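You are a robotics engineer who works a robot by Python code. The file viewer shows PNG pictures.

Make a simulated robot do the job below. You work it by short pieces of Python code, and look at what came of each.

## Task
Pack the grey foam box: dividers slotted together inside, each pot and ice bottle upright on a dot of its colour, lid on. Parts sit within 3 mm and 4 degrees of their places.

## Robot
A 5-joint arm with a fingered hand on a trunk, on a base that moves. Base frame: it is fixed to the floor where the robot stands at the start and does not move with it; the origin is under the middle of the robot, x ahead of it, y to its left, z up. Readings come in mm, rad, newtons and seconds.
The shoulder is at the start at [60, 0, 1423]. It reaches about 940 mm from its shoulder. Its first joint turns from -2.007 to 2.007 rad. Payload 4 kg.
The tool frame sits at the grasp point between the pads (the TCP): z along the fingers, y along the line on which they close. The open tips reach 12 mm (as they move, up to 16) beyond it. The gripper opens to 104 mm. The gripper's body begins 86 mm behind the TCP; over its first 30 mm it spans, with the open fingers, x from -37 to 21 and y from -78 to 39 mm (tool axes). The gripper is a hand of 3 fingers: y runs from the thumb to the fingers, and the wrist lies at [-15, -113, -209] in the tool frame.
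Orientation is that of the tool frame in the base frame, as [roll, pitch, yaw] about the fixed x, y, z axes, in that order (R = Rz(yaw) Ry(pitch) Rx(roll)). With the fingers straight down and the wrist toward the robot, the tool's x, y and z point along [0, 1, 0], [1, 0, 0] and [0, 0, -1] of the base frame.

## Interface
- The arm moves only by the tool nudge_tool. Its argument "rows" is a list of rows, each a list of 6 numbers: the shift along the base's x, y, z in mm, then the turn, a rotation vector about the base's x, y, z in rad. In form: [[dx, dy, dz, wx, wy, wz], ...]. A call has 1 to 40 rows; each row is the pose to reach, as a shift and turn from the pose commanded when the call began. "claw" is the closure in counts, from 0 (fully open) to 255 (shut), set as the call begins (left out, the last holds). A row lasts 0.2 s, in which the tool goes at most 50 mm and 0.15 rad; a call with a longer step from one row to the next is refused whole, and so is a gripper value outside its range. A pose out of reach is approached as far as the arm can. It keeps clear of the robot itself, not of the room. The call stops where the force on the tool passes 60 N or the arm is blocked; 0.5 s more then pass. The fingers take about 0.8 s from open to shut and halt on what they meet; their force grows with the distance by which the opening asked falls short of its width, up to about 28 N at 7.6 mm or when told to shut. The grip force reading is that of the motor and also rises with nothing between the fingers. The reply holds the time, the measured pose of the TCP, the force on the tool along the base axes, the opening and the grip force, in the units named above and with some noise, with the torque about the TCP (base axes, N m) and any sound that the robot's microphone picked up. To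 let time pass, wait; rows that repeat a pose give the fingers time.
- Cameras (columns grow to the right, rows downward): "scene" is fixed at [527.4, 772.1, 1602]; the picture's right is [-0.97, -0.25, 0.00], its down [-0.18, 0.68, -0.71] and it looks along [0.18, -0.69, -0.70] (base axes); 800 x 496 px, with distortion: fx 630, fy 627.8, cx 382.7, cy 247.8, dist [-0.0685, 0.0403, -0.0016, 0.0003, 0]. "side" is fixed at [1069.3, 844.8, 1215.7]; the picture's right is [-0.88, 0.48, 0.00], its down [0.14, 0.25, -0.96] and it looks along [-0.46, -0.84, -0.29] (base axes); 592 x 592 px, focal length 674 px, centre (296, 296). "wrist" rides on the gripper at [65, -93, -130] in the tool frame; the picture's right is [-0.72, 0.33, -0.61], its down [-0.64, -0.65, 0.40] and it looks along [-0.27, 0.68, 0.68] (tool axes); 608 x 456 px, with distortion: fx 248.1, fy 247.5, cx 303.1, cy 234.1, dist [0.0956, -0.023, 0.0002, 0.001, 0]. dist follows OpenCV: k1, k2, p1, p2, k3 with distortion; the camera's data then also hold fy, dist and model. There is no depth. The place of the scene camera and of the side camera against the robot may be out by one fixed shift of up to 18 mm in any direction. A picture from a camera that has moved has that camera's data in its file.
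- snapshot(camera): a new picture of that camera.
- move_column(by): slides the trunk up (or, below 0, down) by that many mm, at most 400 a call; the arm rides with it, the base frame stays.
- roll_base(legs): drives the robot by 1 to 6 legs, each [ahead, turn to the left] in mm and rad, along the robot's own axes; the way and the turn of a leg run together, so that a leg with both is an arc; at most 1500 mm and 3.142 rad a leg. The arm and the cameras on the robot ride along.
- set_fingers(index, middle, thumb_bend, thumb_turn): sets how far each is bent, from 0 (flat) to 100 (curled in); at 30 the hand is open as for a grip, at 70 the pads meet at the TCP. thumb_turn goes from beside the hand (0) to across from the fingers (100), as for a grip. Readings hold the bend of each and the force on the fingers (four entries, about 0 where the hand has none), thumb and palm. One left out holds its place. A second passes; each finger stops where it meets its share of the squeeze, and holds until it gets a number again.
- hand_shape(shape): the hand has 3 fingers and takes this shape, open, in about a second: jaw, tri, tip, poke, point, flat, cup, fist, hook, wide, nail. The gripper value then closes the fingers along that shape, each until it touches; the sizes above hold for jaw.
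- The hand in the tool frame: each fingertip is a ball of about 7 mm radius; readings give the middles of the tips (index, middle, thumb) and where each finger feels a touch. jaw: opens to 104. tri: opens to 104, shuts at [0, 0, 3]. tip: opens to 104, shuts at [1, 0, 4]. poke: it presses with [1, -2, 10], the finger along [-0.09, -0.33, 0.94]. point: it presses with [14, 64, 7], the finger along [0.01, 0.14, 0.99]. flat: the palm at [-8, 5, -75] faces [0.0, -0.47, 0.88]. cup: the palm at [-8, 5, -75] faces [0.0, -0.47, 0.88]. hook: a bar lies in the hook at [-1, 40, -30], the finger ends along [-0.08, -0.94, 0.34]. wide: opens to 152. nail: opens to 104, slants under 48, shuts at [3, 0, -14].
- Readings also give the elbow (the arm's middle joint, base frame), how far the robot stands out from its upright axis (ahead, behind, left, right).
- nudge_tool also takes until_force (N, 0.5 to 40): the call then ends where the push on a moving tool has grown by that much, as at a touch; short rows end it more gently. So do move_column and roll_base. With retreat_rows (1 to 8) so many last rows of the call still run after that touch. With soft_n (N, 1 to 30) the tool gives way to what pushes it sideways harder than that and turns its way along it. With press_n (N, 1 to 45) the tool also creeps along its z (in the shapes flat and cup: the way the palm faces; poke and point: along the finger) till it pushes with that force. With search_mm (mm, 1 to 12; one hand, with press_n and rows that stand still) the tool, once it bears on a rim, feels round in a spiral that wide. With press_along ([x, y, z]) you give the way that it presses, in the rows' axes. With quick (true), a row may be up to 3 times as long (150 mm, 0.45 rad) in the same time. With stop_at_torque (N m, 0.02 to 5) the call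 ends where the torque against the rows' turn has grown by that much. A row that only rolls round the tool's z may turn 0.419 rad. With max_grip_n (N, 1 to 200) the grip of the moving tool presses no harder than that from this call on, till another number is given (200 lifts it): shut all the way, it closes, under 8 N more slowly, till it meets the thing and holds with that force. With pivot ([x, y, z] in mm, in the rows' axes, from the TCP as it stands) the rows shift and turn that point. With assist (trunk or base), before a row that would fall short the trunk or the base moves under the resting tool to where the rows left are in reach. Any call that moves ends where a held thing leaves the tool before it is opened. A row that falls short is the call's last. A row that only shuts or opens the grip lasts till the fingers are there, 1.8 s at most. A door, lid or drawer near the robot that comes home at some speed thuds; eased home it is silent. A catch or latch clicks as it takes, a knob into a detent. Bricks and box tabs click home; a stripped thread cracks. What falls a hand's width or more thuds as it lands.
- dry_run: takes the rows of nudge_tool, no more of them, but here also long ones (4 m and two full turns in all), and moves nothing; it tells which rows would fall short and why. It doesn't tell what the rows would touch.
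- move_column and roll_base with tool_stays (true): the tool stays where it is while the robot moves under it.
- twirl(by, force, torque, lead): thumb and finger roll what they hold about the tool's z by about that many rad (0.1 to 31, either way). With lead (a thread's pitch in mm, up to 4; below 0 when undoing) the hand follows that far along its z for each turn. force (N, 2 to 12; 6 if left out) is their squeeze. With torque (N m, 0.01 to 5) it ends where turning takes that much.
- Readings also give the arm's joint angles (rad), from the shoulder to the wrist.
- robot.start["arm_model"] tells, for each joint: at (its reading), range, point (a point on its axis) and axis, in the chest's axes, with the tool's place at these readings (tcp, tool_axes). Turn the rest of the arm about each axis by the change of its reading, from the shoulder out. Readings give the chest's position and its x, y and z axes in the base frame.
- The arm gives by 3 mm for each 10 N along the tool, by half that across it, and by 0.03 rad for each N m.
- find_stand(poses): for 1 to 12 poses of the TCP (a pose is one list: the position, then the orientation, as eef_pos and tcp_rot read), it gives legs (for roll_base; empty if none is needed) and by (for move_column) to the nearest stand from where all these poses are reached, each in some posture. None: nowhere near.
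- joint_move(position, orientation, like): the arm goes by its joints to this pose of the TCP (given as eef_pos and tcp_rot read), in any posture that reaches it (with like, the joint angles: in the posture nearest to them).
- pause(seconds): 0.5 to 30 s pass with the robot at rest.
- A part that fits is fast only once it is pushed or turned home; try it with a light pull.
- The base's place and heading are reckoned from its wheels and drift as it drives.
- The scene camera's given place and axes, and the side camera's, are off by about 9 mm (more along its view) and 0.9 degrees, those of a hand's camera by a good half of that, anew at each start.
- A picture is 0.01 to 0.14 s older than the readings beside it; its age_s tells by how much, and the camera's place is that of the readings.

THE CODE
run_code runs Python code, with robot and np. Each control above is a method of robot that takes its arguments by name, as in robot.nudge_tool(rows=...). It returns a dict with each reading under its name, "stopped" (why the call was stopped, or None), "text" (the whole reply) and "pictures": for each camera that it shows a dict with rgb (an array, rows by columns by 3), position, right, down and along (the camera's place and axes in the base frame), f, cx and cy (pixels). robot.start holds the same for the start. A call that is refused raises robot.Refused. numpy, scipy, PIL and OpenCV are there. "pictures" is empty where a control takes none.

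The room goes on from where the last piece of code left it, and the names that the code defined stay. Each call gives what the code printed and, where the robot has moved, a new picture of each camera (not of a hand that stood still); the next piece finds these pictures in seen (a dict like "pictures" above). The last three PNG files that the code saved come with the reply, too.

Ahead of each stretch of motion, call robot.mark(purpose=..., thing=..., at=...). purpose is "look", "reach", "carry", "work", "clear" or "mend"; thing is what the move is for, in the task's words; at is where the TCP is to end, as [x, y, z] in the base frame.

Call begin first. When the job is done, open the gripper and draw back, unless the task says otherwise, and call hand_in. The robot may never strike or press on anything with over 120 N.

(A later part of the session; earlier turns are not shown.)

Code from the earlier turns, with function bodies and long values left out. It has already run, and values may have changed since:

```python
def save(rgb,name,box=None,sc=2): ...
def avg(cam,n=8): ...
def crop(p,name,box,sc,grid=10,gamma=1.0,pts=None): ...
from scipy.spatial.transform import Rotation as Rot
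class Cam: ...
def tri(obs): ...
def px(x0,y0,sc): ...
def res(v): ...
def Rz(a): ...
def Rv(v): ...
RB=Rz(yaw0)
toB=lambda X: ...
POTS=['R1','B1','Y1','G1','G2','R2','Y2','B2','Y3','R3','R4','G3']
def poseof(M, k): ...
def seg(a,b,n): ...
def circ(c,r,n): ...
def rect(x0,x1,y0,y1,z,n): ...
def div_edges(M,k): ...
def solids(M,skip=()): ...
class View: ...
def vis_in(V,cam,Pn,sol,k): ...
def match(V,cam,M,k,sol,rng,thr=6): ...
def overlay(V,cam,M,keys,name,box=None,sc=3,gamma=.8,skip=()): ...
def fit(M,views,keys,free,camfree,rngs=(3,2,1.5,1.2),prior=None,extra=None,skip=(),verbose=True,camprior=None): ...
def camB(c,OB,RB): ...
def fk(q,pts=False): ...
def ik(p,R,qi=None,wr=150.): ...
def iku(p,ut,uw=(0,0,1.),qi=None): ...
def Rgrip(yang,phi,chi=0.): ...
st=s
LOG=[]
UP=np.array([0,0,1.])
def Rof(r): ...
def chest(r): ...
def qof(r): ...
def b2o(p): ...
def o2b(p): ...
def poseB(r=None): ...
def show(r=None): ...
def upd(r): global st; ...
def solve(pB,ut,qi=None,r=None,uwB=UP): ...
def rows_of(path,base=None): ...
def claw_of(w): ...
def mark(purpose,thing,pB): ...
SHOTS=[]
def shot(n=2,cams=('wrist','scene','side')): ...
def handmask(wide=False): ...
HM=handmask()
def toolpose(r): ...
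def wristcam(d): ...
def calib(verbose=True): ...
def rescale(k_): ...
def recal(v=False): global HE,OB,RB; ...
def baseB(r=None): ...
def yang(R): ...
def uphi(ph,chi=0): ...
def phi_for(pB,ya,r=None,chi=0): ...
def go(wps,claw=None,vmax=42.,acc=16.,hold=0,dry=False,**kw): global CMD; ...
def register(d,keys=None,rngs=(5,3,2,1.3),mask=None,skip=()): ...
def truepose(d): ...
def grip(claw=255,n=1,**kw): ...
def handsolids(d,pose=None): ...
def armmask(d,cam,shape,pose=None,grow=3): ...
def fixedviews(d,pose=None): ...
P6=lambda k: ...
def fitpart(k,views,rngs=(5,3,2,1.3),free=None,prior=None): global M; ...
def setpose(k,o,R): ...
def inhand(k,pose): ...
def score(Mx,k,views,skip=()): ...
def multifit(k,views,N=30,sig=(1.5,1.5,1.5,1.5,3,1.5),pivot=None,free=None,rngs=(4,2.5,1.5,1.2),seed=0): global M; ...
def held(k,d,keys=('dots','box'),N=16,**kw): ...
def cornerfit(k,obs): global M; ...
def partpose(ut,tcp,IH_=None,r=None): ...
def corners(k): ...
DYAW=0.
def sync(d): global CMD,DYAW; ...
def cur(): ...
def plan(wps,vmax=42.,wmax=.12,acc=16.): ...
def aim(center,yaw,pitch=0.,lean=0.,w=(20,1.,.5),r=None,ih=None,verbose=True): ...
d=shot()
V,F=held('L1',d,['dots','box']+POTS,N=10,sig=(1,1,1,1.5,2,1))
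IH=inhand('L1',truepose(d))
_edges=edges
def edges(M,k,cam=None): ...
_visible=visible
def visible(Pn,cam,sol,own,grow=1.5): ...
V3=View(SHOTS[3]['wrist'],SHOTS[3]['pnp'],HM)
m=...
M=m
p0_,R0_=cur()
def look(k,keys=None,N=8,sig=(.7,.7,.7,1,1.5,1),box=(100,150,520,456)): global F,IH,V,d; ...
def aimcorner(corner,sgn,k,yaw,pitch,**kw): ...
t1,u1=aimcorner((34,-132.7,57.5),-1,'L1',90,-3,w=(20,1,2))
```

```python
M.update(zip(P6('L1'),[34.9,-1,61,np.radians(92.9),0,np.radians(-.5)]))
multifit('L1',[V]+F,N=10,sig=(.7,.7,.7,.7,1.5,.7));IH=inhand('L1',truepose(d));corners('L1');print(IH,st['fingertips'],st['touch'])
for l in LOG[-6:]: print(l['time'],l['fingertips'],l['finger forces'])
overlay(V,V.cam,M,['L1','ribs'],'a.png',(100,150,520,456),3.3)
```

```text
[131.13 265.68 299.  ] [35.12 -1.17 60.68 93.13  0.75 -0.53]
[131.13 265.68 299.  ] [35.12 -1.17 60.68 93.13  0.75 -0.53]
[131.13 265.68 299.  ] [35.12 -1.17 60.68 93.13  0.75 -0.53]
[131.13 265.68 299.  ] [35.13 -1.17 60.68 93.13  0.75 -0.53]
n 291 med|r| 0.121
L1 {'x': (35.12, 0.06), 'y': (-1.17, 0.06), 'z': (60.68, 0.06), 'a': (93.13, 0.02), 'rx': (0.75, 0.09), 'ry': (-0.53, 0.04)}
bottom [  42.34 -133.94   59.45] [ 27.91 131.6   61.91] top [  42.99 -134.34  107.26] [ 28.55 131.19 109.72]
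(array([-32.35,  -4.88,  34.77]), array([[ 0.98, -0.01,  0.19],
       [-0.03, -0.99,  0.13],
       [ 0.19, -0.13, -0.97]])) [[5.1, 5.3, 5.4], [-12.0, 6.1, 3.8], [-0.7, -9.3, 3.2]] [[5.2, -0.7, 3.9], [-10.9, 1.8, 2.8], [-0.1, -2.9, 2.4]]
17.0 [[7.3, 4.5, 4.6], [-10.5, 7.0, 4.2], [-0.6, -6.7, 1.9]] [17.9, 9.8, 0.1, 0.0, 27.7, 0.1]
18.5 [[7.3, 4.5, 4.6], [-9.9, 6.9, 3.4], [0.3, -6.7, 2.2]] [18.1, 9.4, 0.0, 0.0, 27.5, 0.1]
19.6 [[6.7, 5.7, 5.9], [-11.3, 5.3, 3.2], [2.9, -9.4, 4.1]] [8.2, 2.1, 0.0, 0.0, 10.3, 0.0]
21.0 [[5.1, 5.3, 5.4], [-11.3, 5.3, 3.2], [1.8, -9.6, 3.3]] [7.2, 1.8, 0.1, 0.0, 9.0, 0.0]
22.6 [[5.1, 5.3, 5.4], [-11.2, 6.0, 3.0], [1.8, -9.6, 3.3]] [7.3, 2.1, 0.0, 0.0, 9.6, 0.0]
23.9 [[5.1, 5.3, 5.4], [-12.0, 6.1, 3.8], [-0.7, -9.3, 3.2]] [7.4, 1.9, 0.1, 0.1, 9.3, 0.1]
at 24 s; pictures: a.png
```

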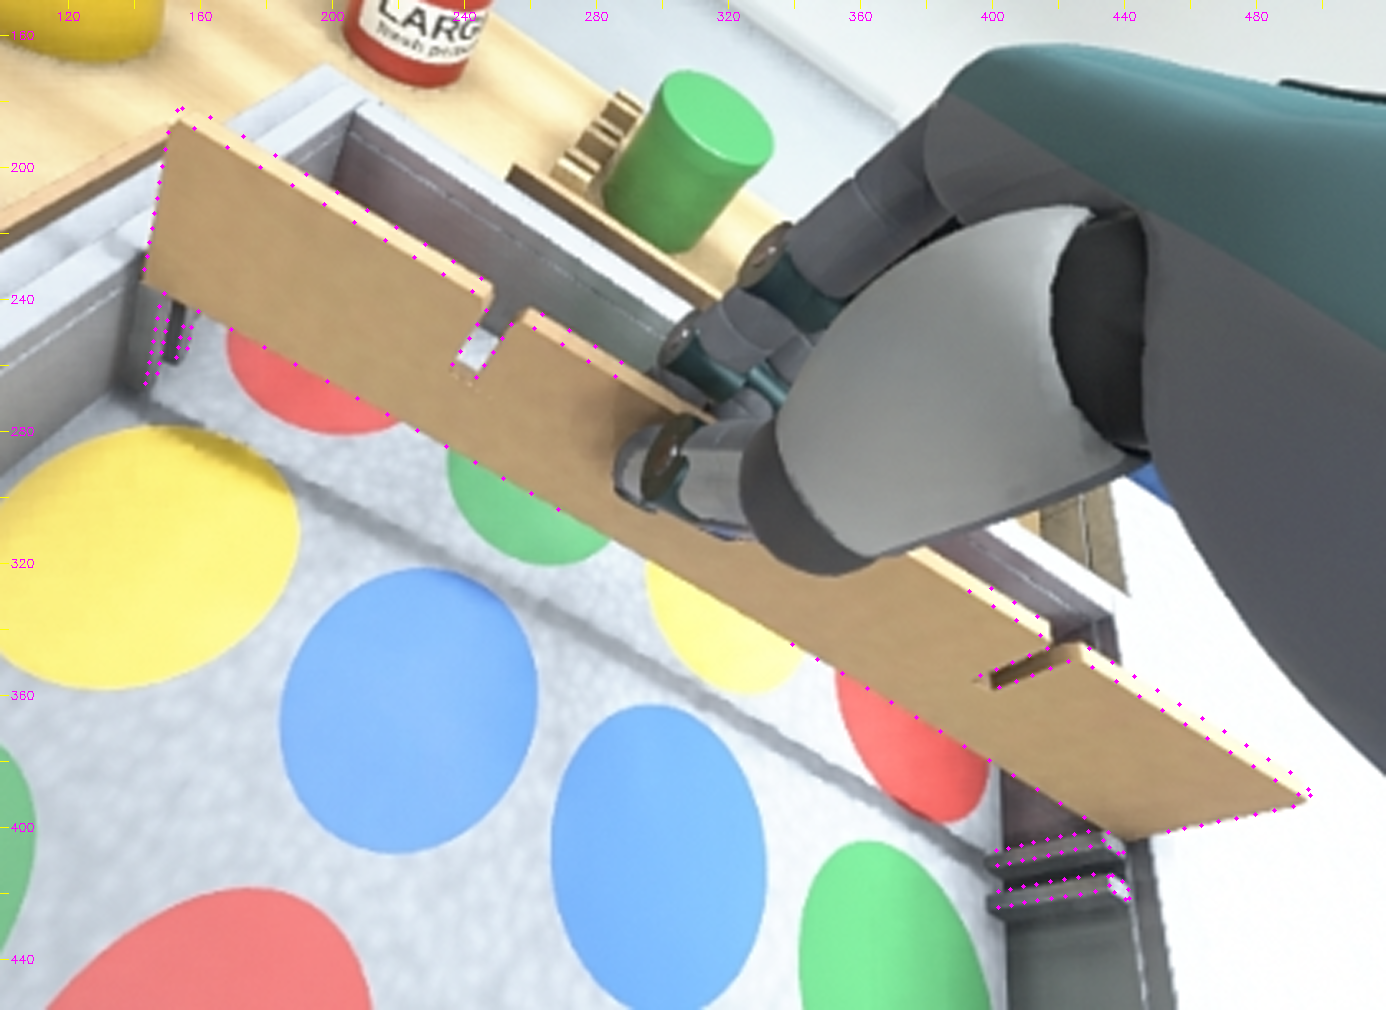

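```python
def held(k,d,keys=('dots','box'),N=16,**kw):
    global M
    prev=dict(M);p,R=poseB(d['st']);setpose(k,p+R@IH[0],R@IH[1])
    V=register(d,list(keys),rngs=(4,2.5,1.5,1.2));p,R=truepose(d);o1,R1=p+R@IH[0],R@IH[1];F=fixedviews(d);vs=[V]+F
    R2=poseof(prev,k)[1];piv=IH[1].T@(-IH[0]);cands=[]
    for w in(0,.5,1):
        Rm=Rv(w*Rot.from_matrix(R2@R1.T).as_rotvec())@R1
        if w and np.linalg.norm(Rot.from_matrix(R2@R1.T).as_rotvec())>.2: continue
        setpose(k,p-Rm@piv,Rm);m,_=fit(M,vs,[k],P6(k),[],rngs=(5,3,2,1.3),verbose=False);cands.append((score(m,k,vs),m))
    rs=np.random.RandomState(1);sig=np.array(kw.get('sig',(1,1,1,2,2,2)))
    for i in range(N*4):
        sc,m=max(cands,key=lambda c:c[0][0])
        if sc[1]>.84*sc[2] and i>=2: break
        o,Rb=poseof(m,k);z=rs.randn(6)*sig*(1+(i%3));dR=Rz(np.radians(z[3]))@Rv(Rb[:,0]*np.radians(z[4]))@Rv(Rb[:,1]*np.radians(z[5]))
        setpose(k,p+z[:3]*.5+dR@(o-p),dR@Rb)
        try: m,_=fit(M,vs,[k],P6(k),[],rngs=(6,4,2.5,1.5,1.2),verbose=False);cands.append((score(m,k,vs),m))
        except Exception: pass
    sc,M=max(cands,key=lambda c:c[0][0]);print('score %.0f/%d after %d'%(sc[1],sc[2],len(cands)));fitpart(k,vs,rngs=(1.2,1.));return V,F
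p0_,R0_=cur()
go([(p0_+[0,0,8],None)],vmax=4,acc=3,hold=1)
look('L1');print(st['fingertips'])
```

```text
t 25.1 stop: None | B [ 35.11  22.18 110.33] yang 1.08 up_t [ 0.2   0.11 -0.97] F [-0.4, -0.5, -0.7] open 0.0 gf 9.8 ff [7.0, 2.2, 0.0, 0.0, 9.2, 0.0]
   err [ 0.31 -1.27  0.75] [ 2.04  2.51 -5.15]
n 896 med|r| 0.245
pnp-odo [-1.06  1.14 -1.51] [-1.98 -3.49 -1.  ] sd [0.09 0.08 0.08 0.29 0.44 0.14]
score 275/316 after 5
n 303 med|r| 0.141
L1 {'x': (35.49, 0.06), 'y': (1.7, 0.05), 'z': (66.03, 0.06), 'a': (95.68, 0.03), 'rx': (0.57, 0.09), 'ry': (-5.83, 0.03)}
true [ 34.45  22.97 109.27] dyaw -0.33
bottom [  48.44 -129.94   52.52] [ 22.54 133.35  79.55] top [  49.39 -134.73  100.09] [ 23.49 128.56 127.11]
[[5.1, 5.3, 5.4], [-11.7, 6.9, 4.4], [-0.7, -9.3, 3.2]]
at 25 s; pictures: scene, wrist, side, a.png
```

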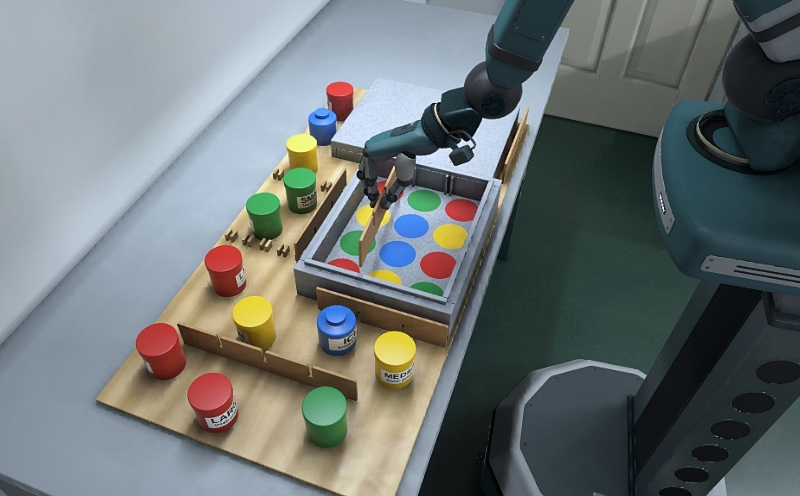

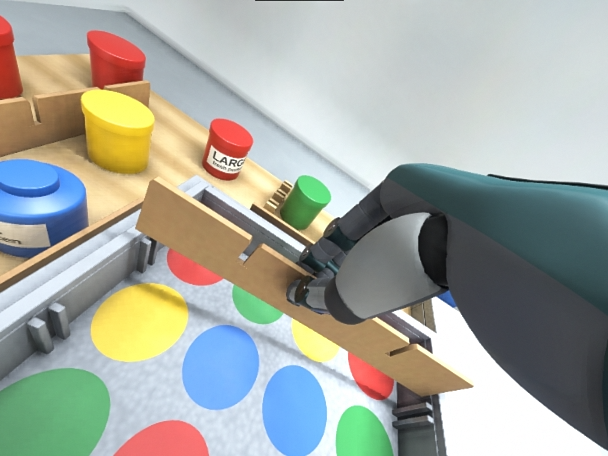

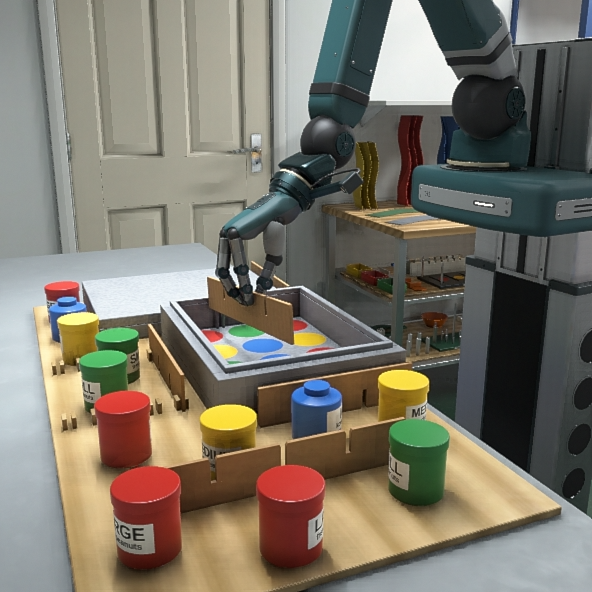

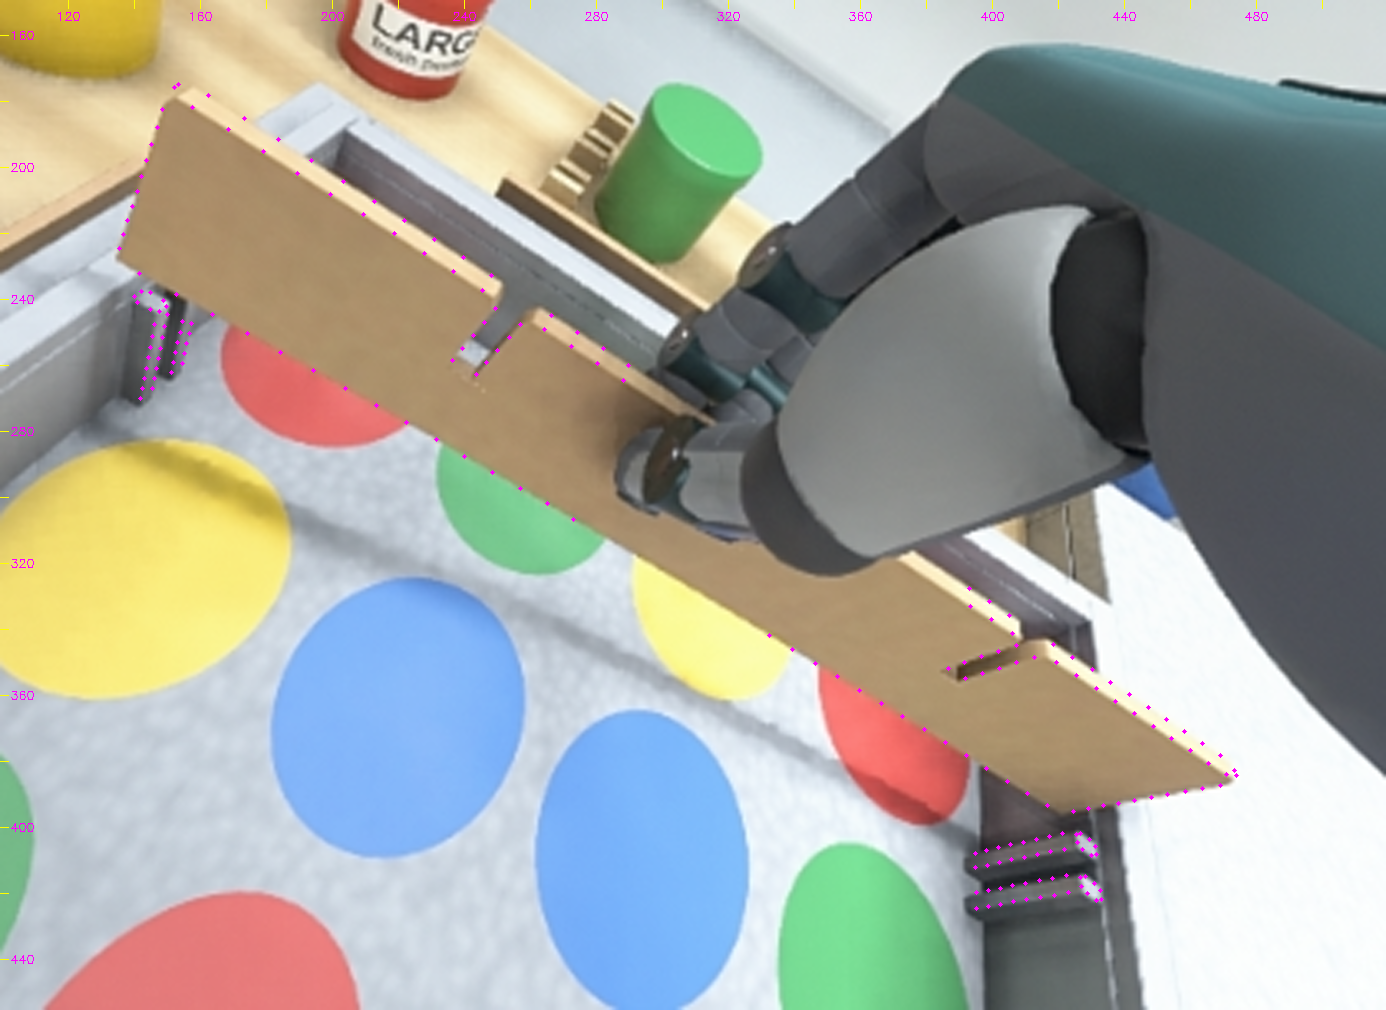

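```python
for keys in (['dots','box','ribs'],POTS):
    _,cc=fit(M,[V],keys,[],[0],rngs=(2,1.3));print(cc[0].pos-V.cam.pos,Rot.from_matrix(cc[0].R@V.cam.R.T).as_rotvec()*1000)
for Vf,nm in zip(F,'sd'):
    _,cc=fit(M,[Vf],['dots','box'],[],[0],rngs=(2,1.3));ctr_=np.array([[0,0,40.],[0,130,60],[0,-130,60]]);print(nm,(cc[0].proj(ctr_)-Vf.cam.proj(ctr_)).ravel())
```

```text
n 535 med|r| 0.147
[ 0.52 -0.6   0.48] [1.57 3.1  2.63]
n 365 med|r| 0.179
[ 0.61 -1.62  0.72] [1.87 2.57 2.2 ]
n 825 med|r| 0.111
s [ 0.07 -0.34  0.02 -0.41  0.1  -0.29]
n 638 med|r| 0.183
d [-0.34 -0.18 -0.47 -0.17 -0.28 -0.15]
at 25 s; pictures: none, as the robot has not moved
```

```python
M.update(box_x=0.,box_y=0.,box_a=0.)
def boxT(m=None):
    m=m or M;return np.array([m['box_x'],m['box_y'],0.]),Rz(m['box_a'])
def bx(p): o,R=boxT();return o+np.asarray(p,float)@R.T
def unbx(p): o,R=boxT();return (np.asarray(p,float)-o)@R
_edges2=edges
def edges(M,k,cam=None):
    P_,T=_edges2(M,k,cam)
    if k in('box','dots','ribs'): o,R=boxT(M);return P_@R.T+o,T@R.T
    return P_,T
_solids=solids
def solids(M,skip=()):
    B,C=_solids(M,skip);o,R=boxT(M);return [((R@c+o,R,h,n) if n=='box' else (c,Rr,h,n)) for c,Rr,h,n in B],C
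def boxfit(views,rngs=(2,1.3,1.)):
    global M
    M,_=fit(M,views,['dots','box'],['box_x','box_y','box_a'],[],rngs=rngs,verbose=False);print('box %.2f %.2f %.2f'%(M['box_x'],M['box_y'],np.degrees(M['box_a'])))
for i in(3,7,9,10,11,12):
    if i<len(SHOTS): print(i,SHOTS[i]['st']['time'],end=' ');boxfit(fixedviews(SHOTS[i]))
boxfit(F)
def corners(k):
    o,R=poseof(M,k);L=(M['LL'] if k[0]=='L' else M['LS'])/2
    print('in box: bottom',unbx(o-R[:,0]*L),unbx(o+R[:,0]*L),'top',unbx(o-R[:,0]*L+R[:,2]*M['dh']),unbx(o+R[:,0]*L+R[:,2]*M['dh']))
def look(k,keys=None,N=8,sig=(.7,.7,.7,1,1.5,1),box=(100,150,520,456),new=True):
    global IH,V,F,d
    if new: d=shot()
    boxfit(fixedviews(d,poseB(d['st'])))
    V,F=held(k,d,keys or ['dots','box','ribs'],N=N,sig=sig);IH=inhand(k,truepose(d));sync(d);corners(k)
    overlay(V,V.cam,M,[k,'ribs','dots'],'a.png',box,3.3)
look('L1',new=False)
```

```text
3 8.1 box 0.01 0.03 0.03
7 18.5 box -0.02 0.01 0.01
9 21.0 box -0.01 0.02 0.02
10 22.6 box 0.04 -0.19 0.00
11 23.9 box 0.14 -0.73 -0.03
12 25.1 box 0.17 -0.79 -0.03
box 0.17 -0.79 -0.03
box 0.17 -0.79 -0.03
n 539 med|r| 0.14
pnp-odo [-0.34 -0.22 -1.03] [-0.38 -0.4   1.16] sd [0.16 0.15 0.11 0.55 0.8  0.25]
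score 277/313 after 5
n 302 med|r| 0.108
L1 {'x': (35.78, 0.06), 'y': (0.87, 0.05), 'z': (66.13, 0.06), 'a': (95.76, 0.03), 'rx': (0.67, 0.09), 'ry': (-5.88, 0.03)}
true [ 34.86  22.04 109.35] dyaw 0.05
in box: bottom [  48.77 -129.93   52.51] [ 22.44 133.29  79.76] top [  49.82 -134.75  100.07] [ 23.49 128.47 127.32]
at 25 s; pictures: a.png
```

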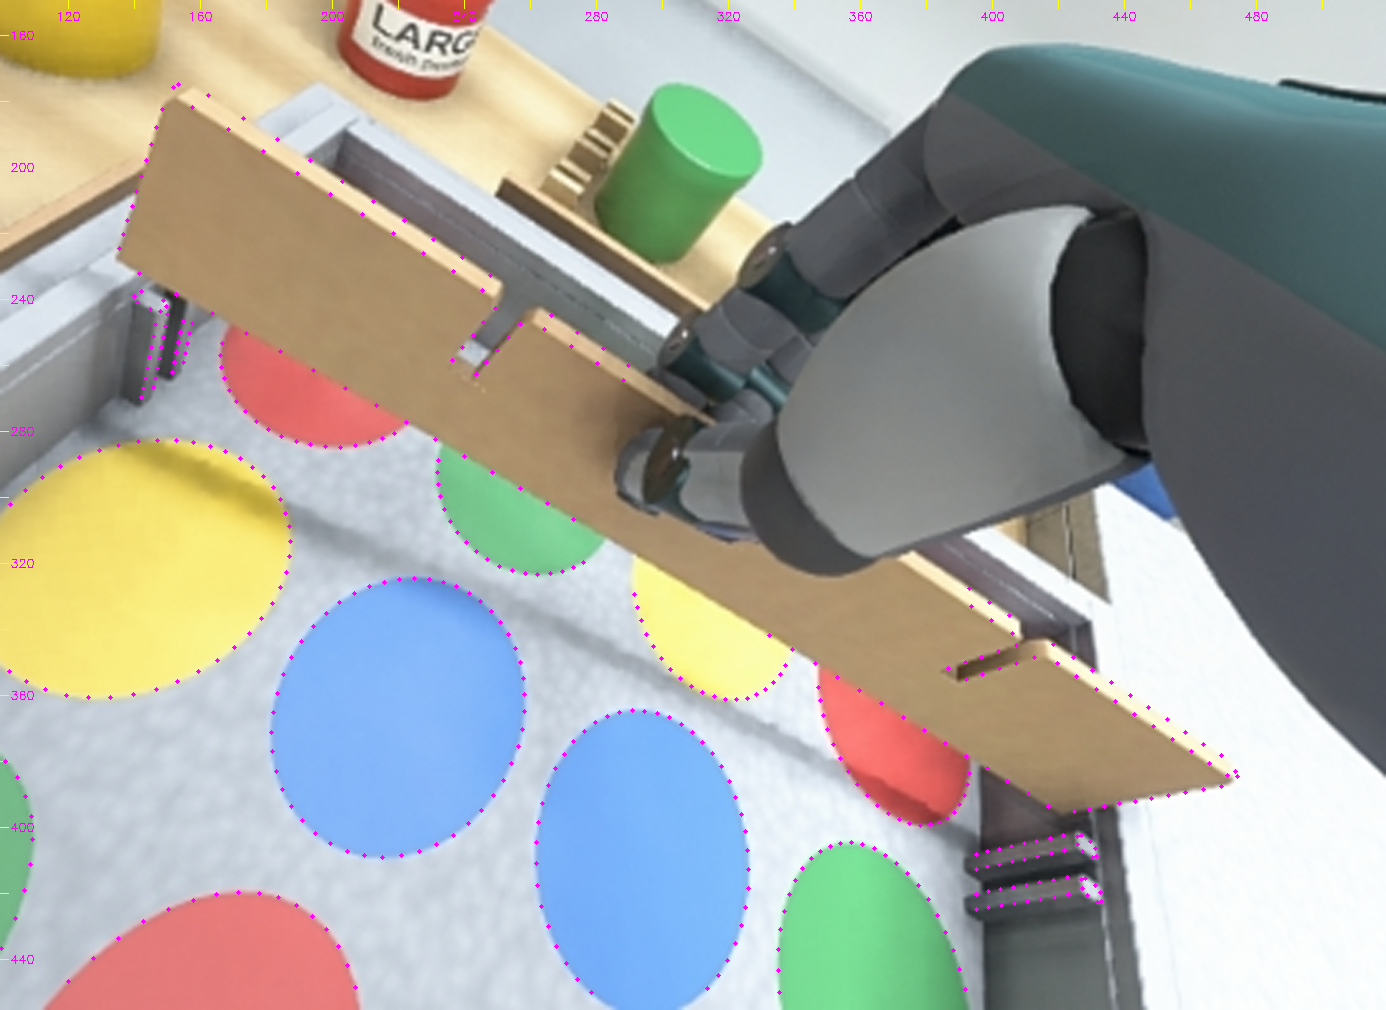

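```python
def place_pt(local,target,ut=None,k=None):
    "TCP that brings a point of the held part to target with the tool's up vector ut"
    p,R=cur();ut=R.T@UP if ut is None else ut;pt=IH[0]+IH[1]@np.array(local,float);tcp=np.array(target)-R@pt
    for i in range(4):
        a,b,q,e=solve(tcp,ut,qof(st));Rb=Rz(DYAW)@RB.T@b;tcp=np.array(target)-Rb@pt
    return tcp,ut
L=M['LL']/2
t1,u1=place_pt((-L,0,0),bx((34,-131,61)));p0_,_=cur();print(t1-p0_)
go([(p0_+[-2,0,7.5],None),(t1,None)],vmax=6,acc=4,hold=1)
look('L1');print(st['fingertips'])
```

```text
[-15.68  -1.14   8.49]
t 26.4 stop: None | B [ 19.09  17.76 117.71] yang 1.58 up_t [ 0.2   0.12 -0.97] F [-0.3, 0.1, 0.9] open 0.0 gf 9.9 ff [7.0, 2.2, 0.0, 0.1, 9.2, 0.0]
   err [-0.08 -3.13 -0.13] [ 0.42 -0.57  2.6 ]
box 0.18 -0.79 -0.02
n 527 med|r| 0.133
pnp-odo [ 0.01  3.24 -0.66] [-2.07  0.24 -0.31] sd [0.17 0.17 0.12 0.59 0.81 0.29]
score 286/327 after 5
n 314 med|r| 0.107
L1 {'x': (20.21, 0.05), 'y': (-0.46, 0.06), 'z': (73.82, 0.06), 'a': (96.19, 0.03), 'rx': (0.67, 0.09), 'ry': (-5.78, 0.03)}
true [ 19.06  20.71 117.1 ] dyaw 0.04
in box: bottom [  34.19 -131.2    60.42] [  5.87 131.86  87.22] top [  35.26 -135.93  107.99] [  6.94 127.13 134.79]
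[[5.1, 5.3, 5.4], [-11.7, 6.9, 4.4], [-0.7, -9.3, 3.2]]
at 26 s; pictures: scene, wrist, side, a.png
```

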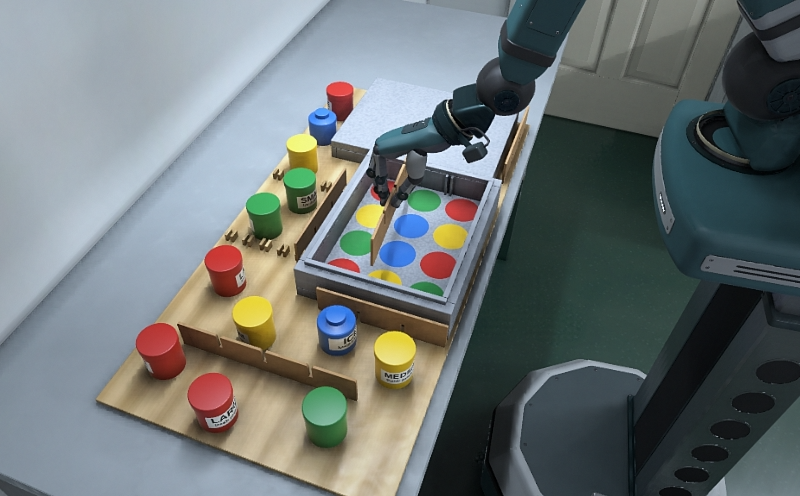

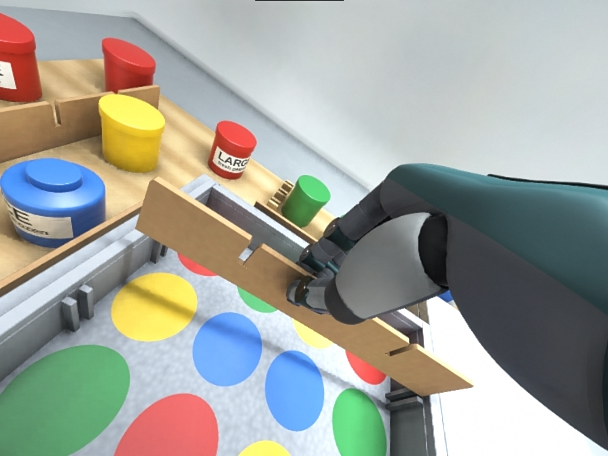

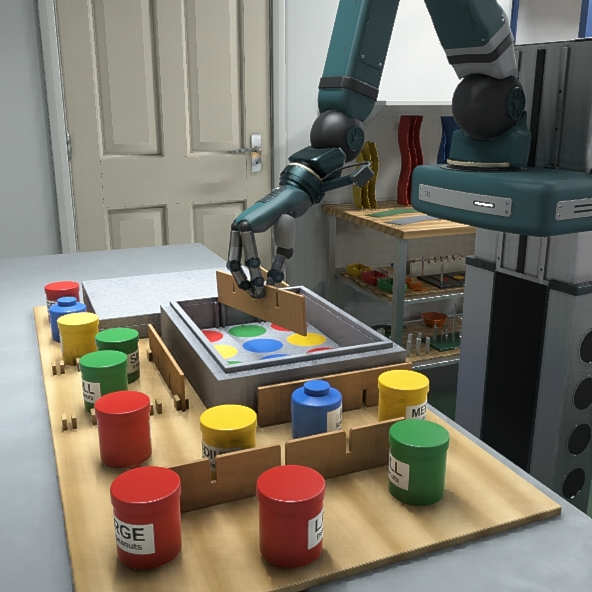

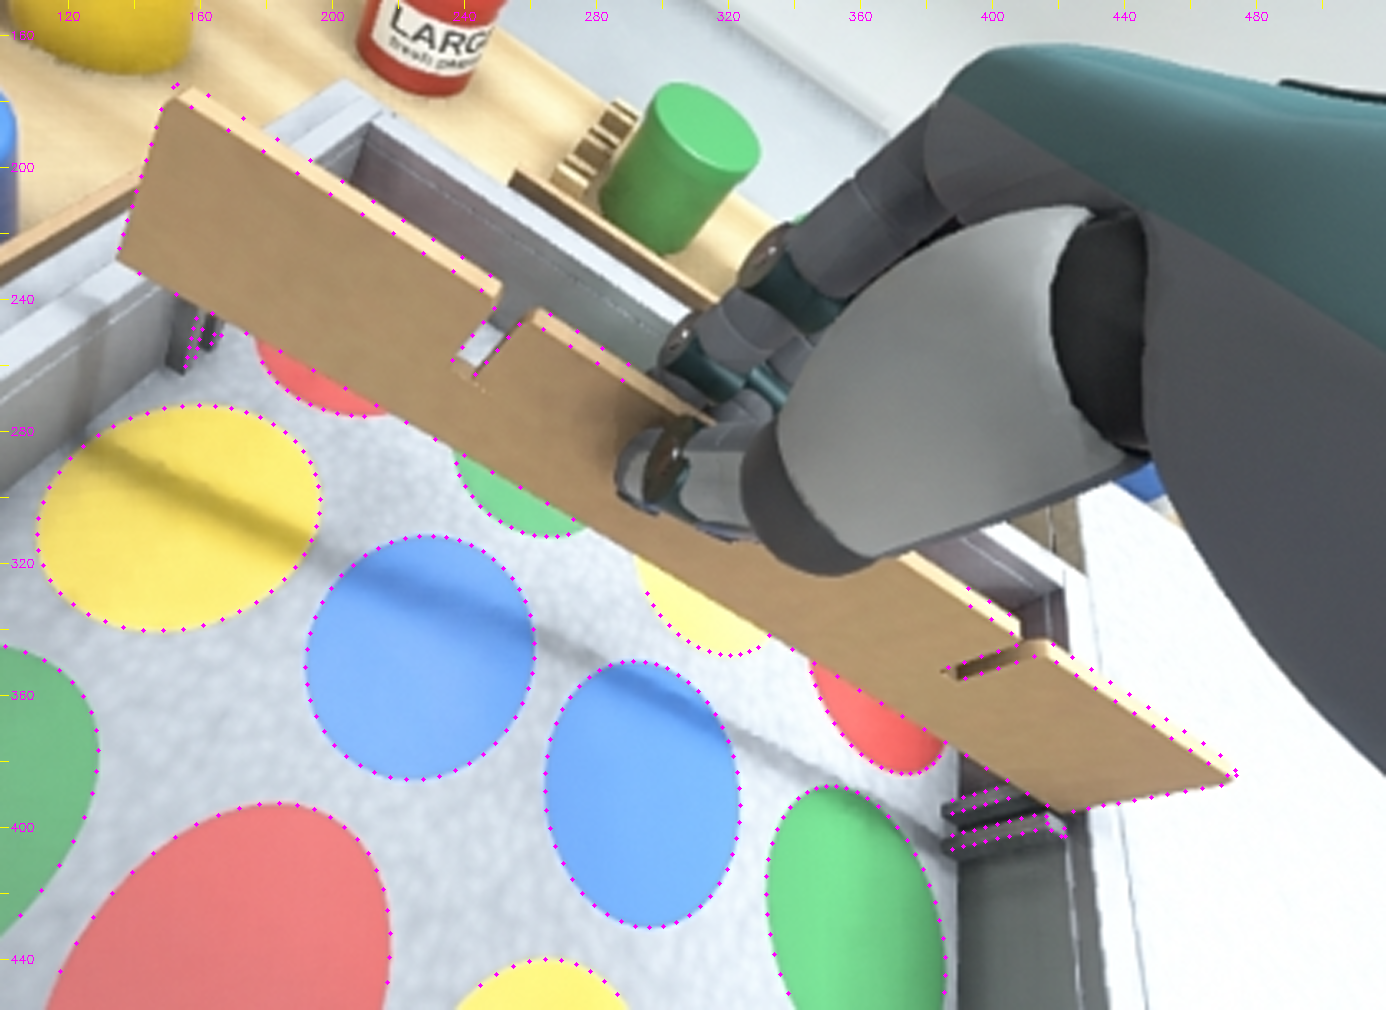

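```python
p0_,_=cur();mark('carry','long divider',p0_+[16.5,.6,-12])
go([(p0_+[0,0,-7],None),(p0_+[1,.1,-9.5],None),(p0_+[16.5,.6,-12],None)],vmax=5,acc=3,hold=1)
o_,R_=poseof(M,'L1');setpose('L1',bx((34,1,62)),Rz(np.pi/2)@Rv([0,np.radians(-4.5),0]))
look('L1');print(st['fingertips'])
```

```text
t 28.2 stop: None | B [ 36.35  20.11 106.03] yang 1.18 up_t [ 0.2   0.11 -0.97] F [-0.6, -0.6, -0.6] open 0.0 gf 9.7 ff [7.9, 1.4, 0.0, 0.0, 9.6, 0.1]
   err [ 0.79 -1.2   0.93] [-3.    1.48  0.94]
box 0.18 -0.78 -0.02
n 500 med|r| 0.15
pnp-odo [-1.    1.19 -0.17] [ 0.3  -0.4   2.95] sd [0.16 0.16 0.11 0.6  0.82 0.27]
score 276/303 after 5
n 292 med|r| 0.102
L1 {'x': (33.32, 0.05), 'y': (0.22, 0.05), 'z': (62.88, 0.06), 'a': (90.76, 0.03), 'rx': (2.19, 0.09), 'ry': (-5.44, 0.03)}
true [ 35.5   21.67 105.9 ] dyaw 0.04
in box: bottom [  34.46 -131.35   50.29] [ 31.82 133.38  75.48] top [  36.34 -135.85   97.85] [ 33.7  128.88 123.04]
[[5.1, 5.3, 5.4], [-10.9, 6.5, 3.9], [-0.7, -9.3, 3.2]]
at 28 s; pictures: scene, wrist, side, a.png
```

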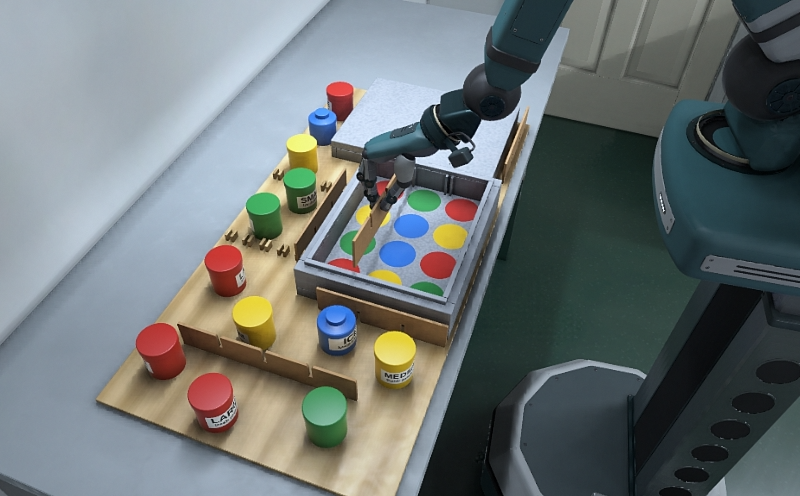

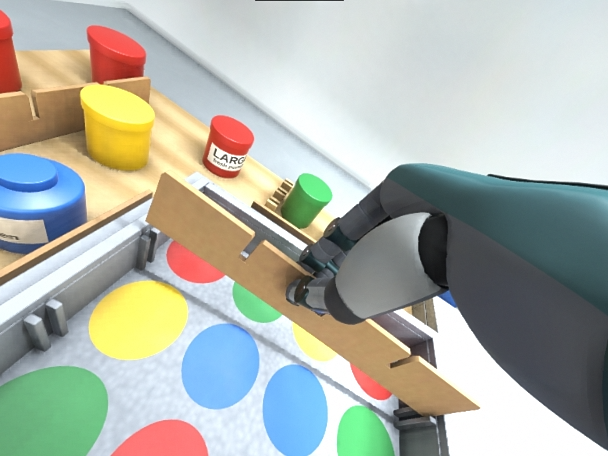

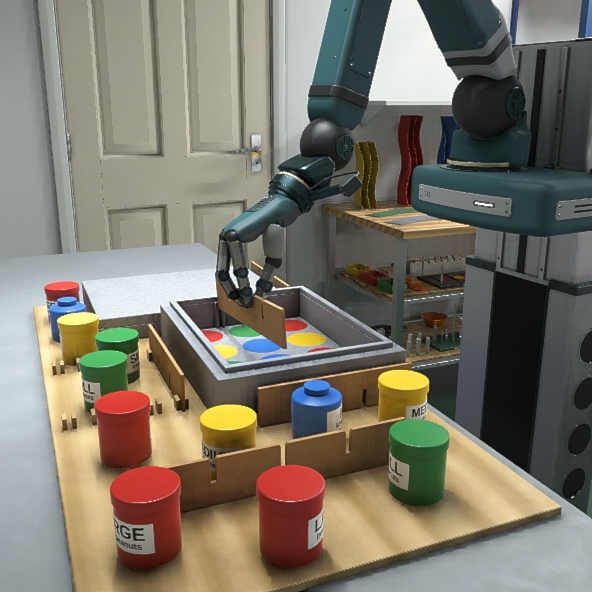

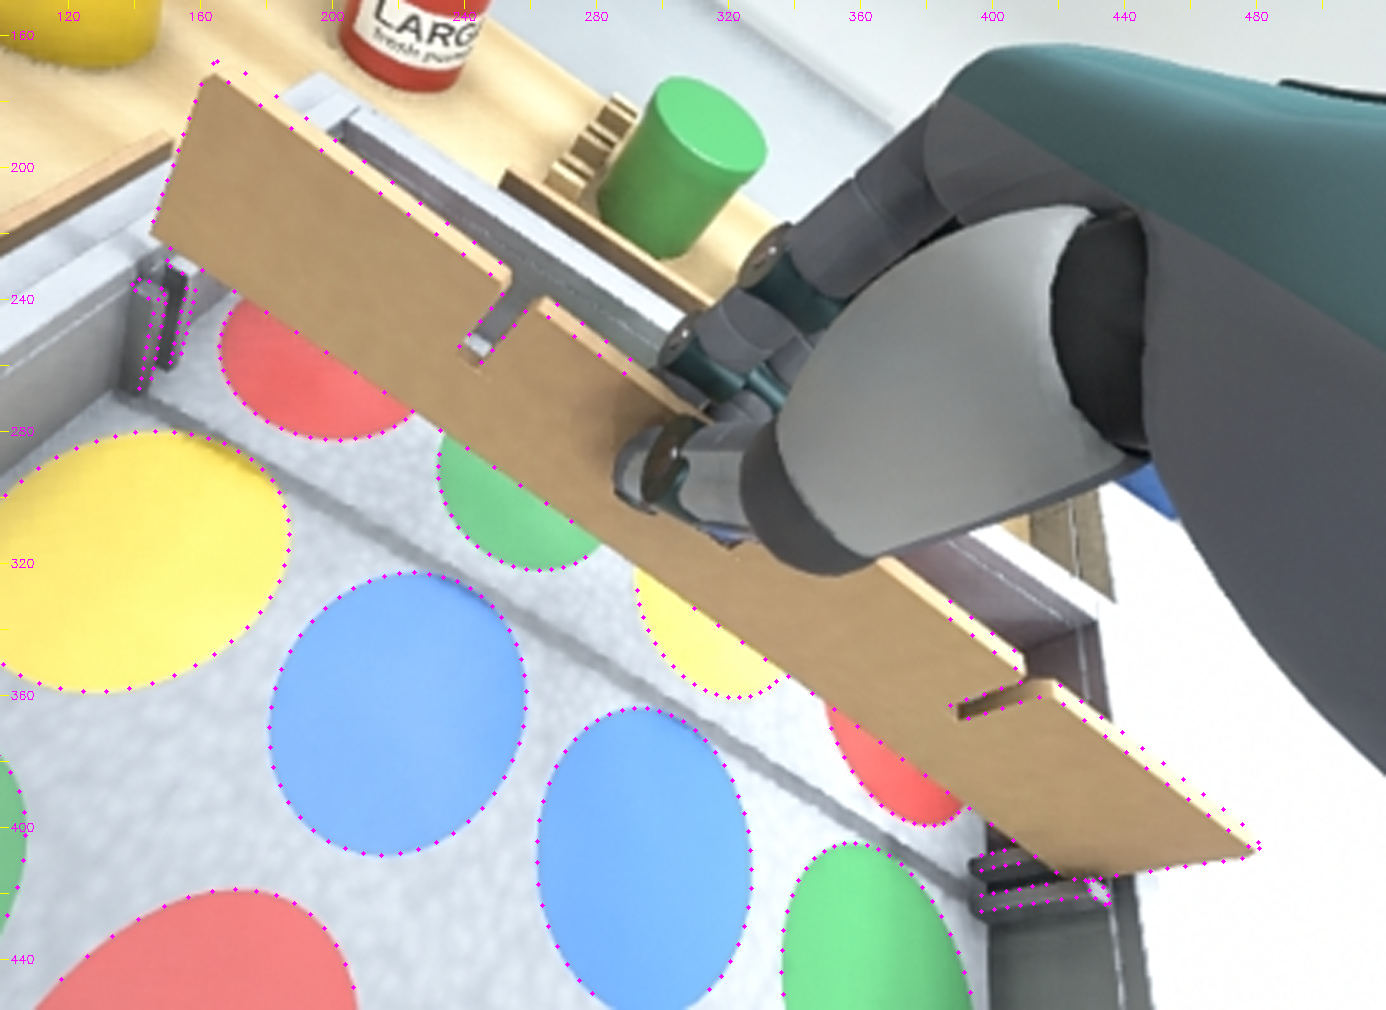

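```python
p0_,_=cur()
go([(p0_+[1.1,0,-4],None),(p0_+[1.1,0.1,-12.5],None)],vmax=5,acc=3,hold=1)
look('L1');print(st['fingertips'])
```

```text
t 29.5 stop: None | B [36.69 19.84 93.73] yang 1.18 up_t [ 0.2   0.11 -0.97] F [0.0, 1.1, 1.2] open 0.0 gf 10.3 ff [7.9, 1.6, 0.0, 0.0, 9.4, 0.1]
   err [ 0.09 -1.92  0.33] [-1.3   0.36 -1.97]
box 0.68 -1.72 0.06
n 484 med|r| 0.157
pnp-odo [-0.49  1.01  0.01] [-0.   -0.56  2.51] sd [0.14 0.14 0.1  0.55 0.76 0.28]
score 258/285 after 5
n 277 med|r| 0.125
L1 {'x': (34.54, 0.06), 'y': (-1.47, 0.06), 'z': (51.6, 0.06), 'a': (90.41, 0.03), 'rx': (1.55, 0.09), 'ry': (-3.58, 0.04)}
true [36.36 21.13 93.8 ] dyaw 0.03
in box: bottom [  34.44 -132.5    43.3 ] [ 33.3  132.92  59.89] top [  35.75 -135.47   91.  ] [ 34.6  129.94 107.6 ]
[[5.1, 5.3, 5.4], [-10.9, 6.5, 3.9], [-0.7, -9.3, 3.2]]
at 30 s; pictures: scene, wrist, side, a.png
```

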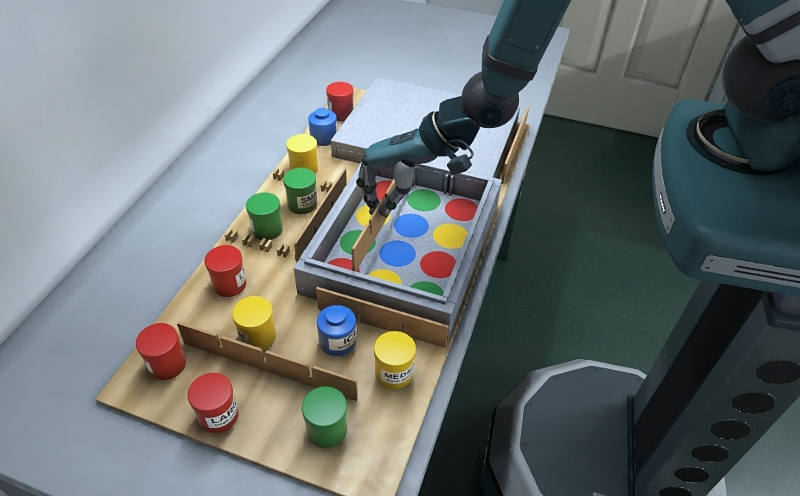

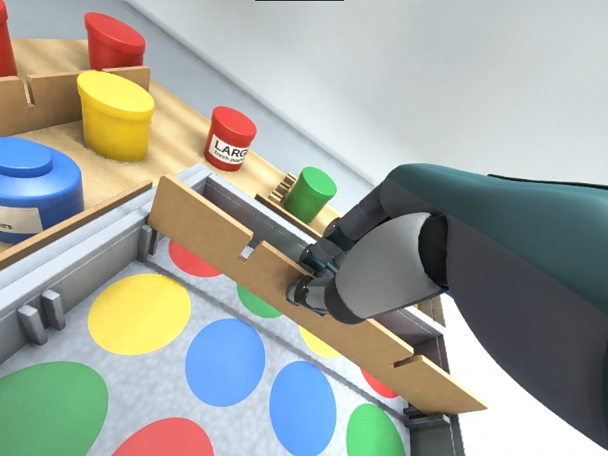

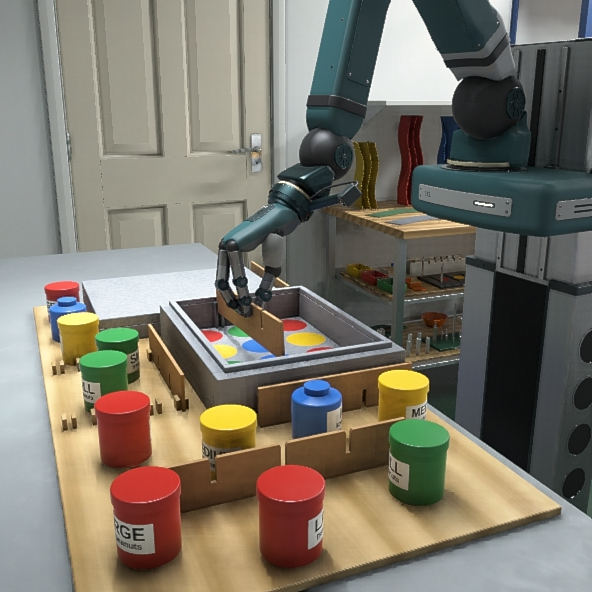

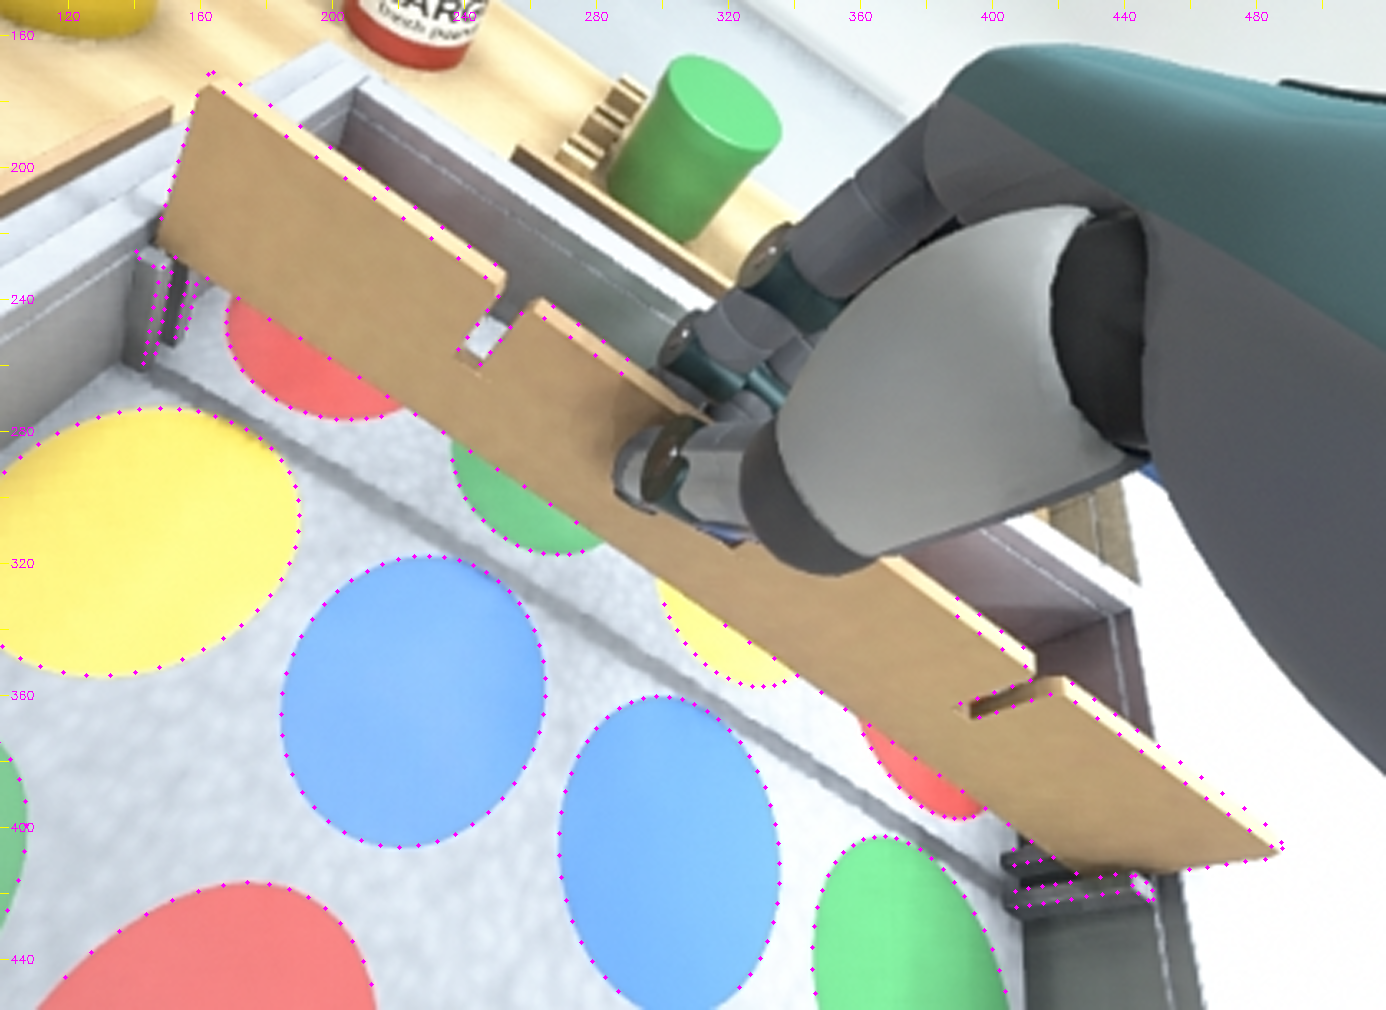

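```python
p0_,_=cur()
go([(p0_+[.45,.6,-1.5],None),(p0_+[.45,1.0,-8],None),(p0_+[0,2.4,-25],None),(p0_+[0,2.8,-36],None)],vmax=5,acc=2,until_force=4)
setpose('L1',bx((34,0,18)),Rz(np.pi/2));look('L1');print(st['fingertips'])
```

```text
t 31.9 stop: None | B [37.52 22.64 58.53] yang 1.35 up_t [ 0.2   0.11 -0.97] F [-1.0, -0.3, 2.9] open 0.0 gf 10.4 ff [7.7, 1.4, 0.0, 0.0, 10.0, 0.0]
   err [ 1.16 -1.29  0.72] [ 2.95  1.68 -4.36]
box 1.77 -1.74 0.27
n 470 med|r| 0.225
pnp-odo [-0.71  1.33 -0.82] [-0.74 -0.92  2.4 ] sd [0.09 0.1  0.08 0.42 0.59 0.27]
score 189/211 after 5
n 202 med|r| 0.112
L1 {'x': (35.82, 0.08), 'y': (-1.07, 0.09), 'z': (17.55, 0.07), 'a': (90.55, 0.04), 'rx': (0.57, 0.11), 'ry': (0.03, 0.05)}
true [37.01 24.14 57.83] dyaw 0.03
in box: bottom [  34.68 -132.47   17.62] [ 33.44 133.47  17.47] top [  35.15 -132.44   65.44] [ 33.92 133.5   65.28]
[[5.1, 5.3, 5.4], [-11.7, 6.2, 3.1], [-0.7, -9.3, 3.2]]
at 32 s; pictures: scene, wrist, side, a.png
```

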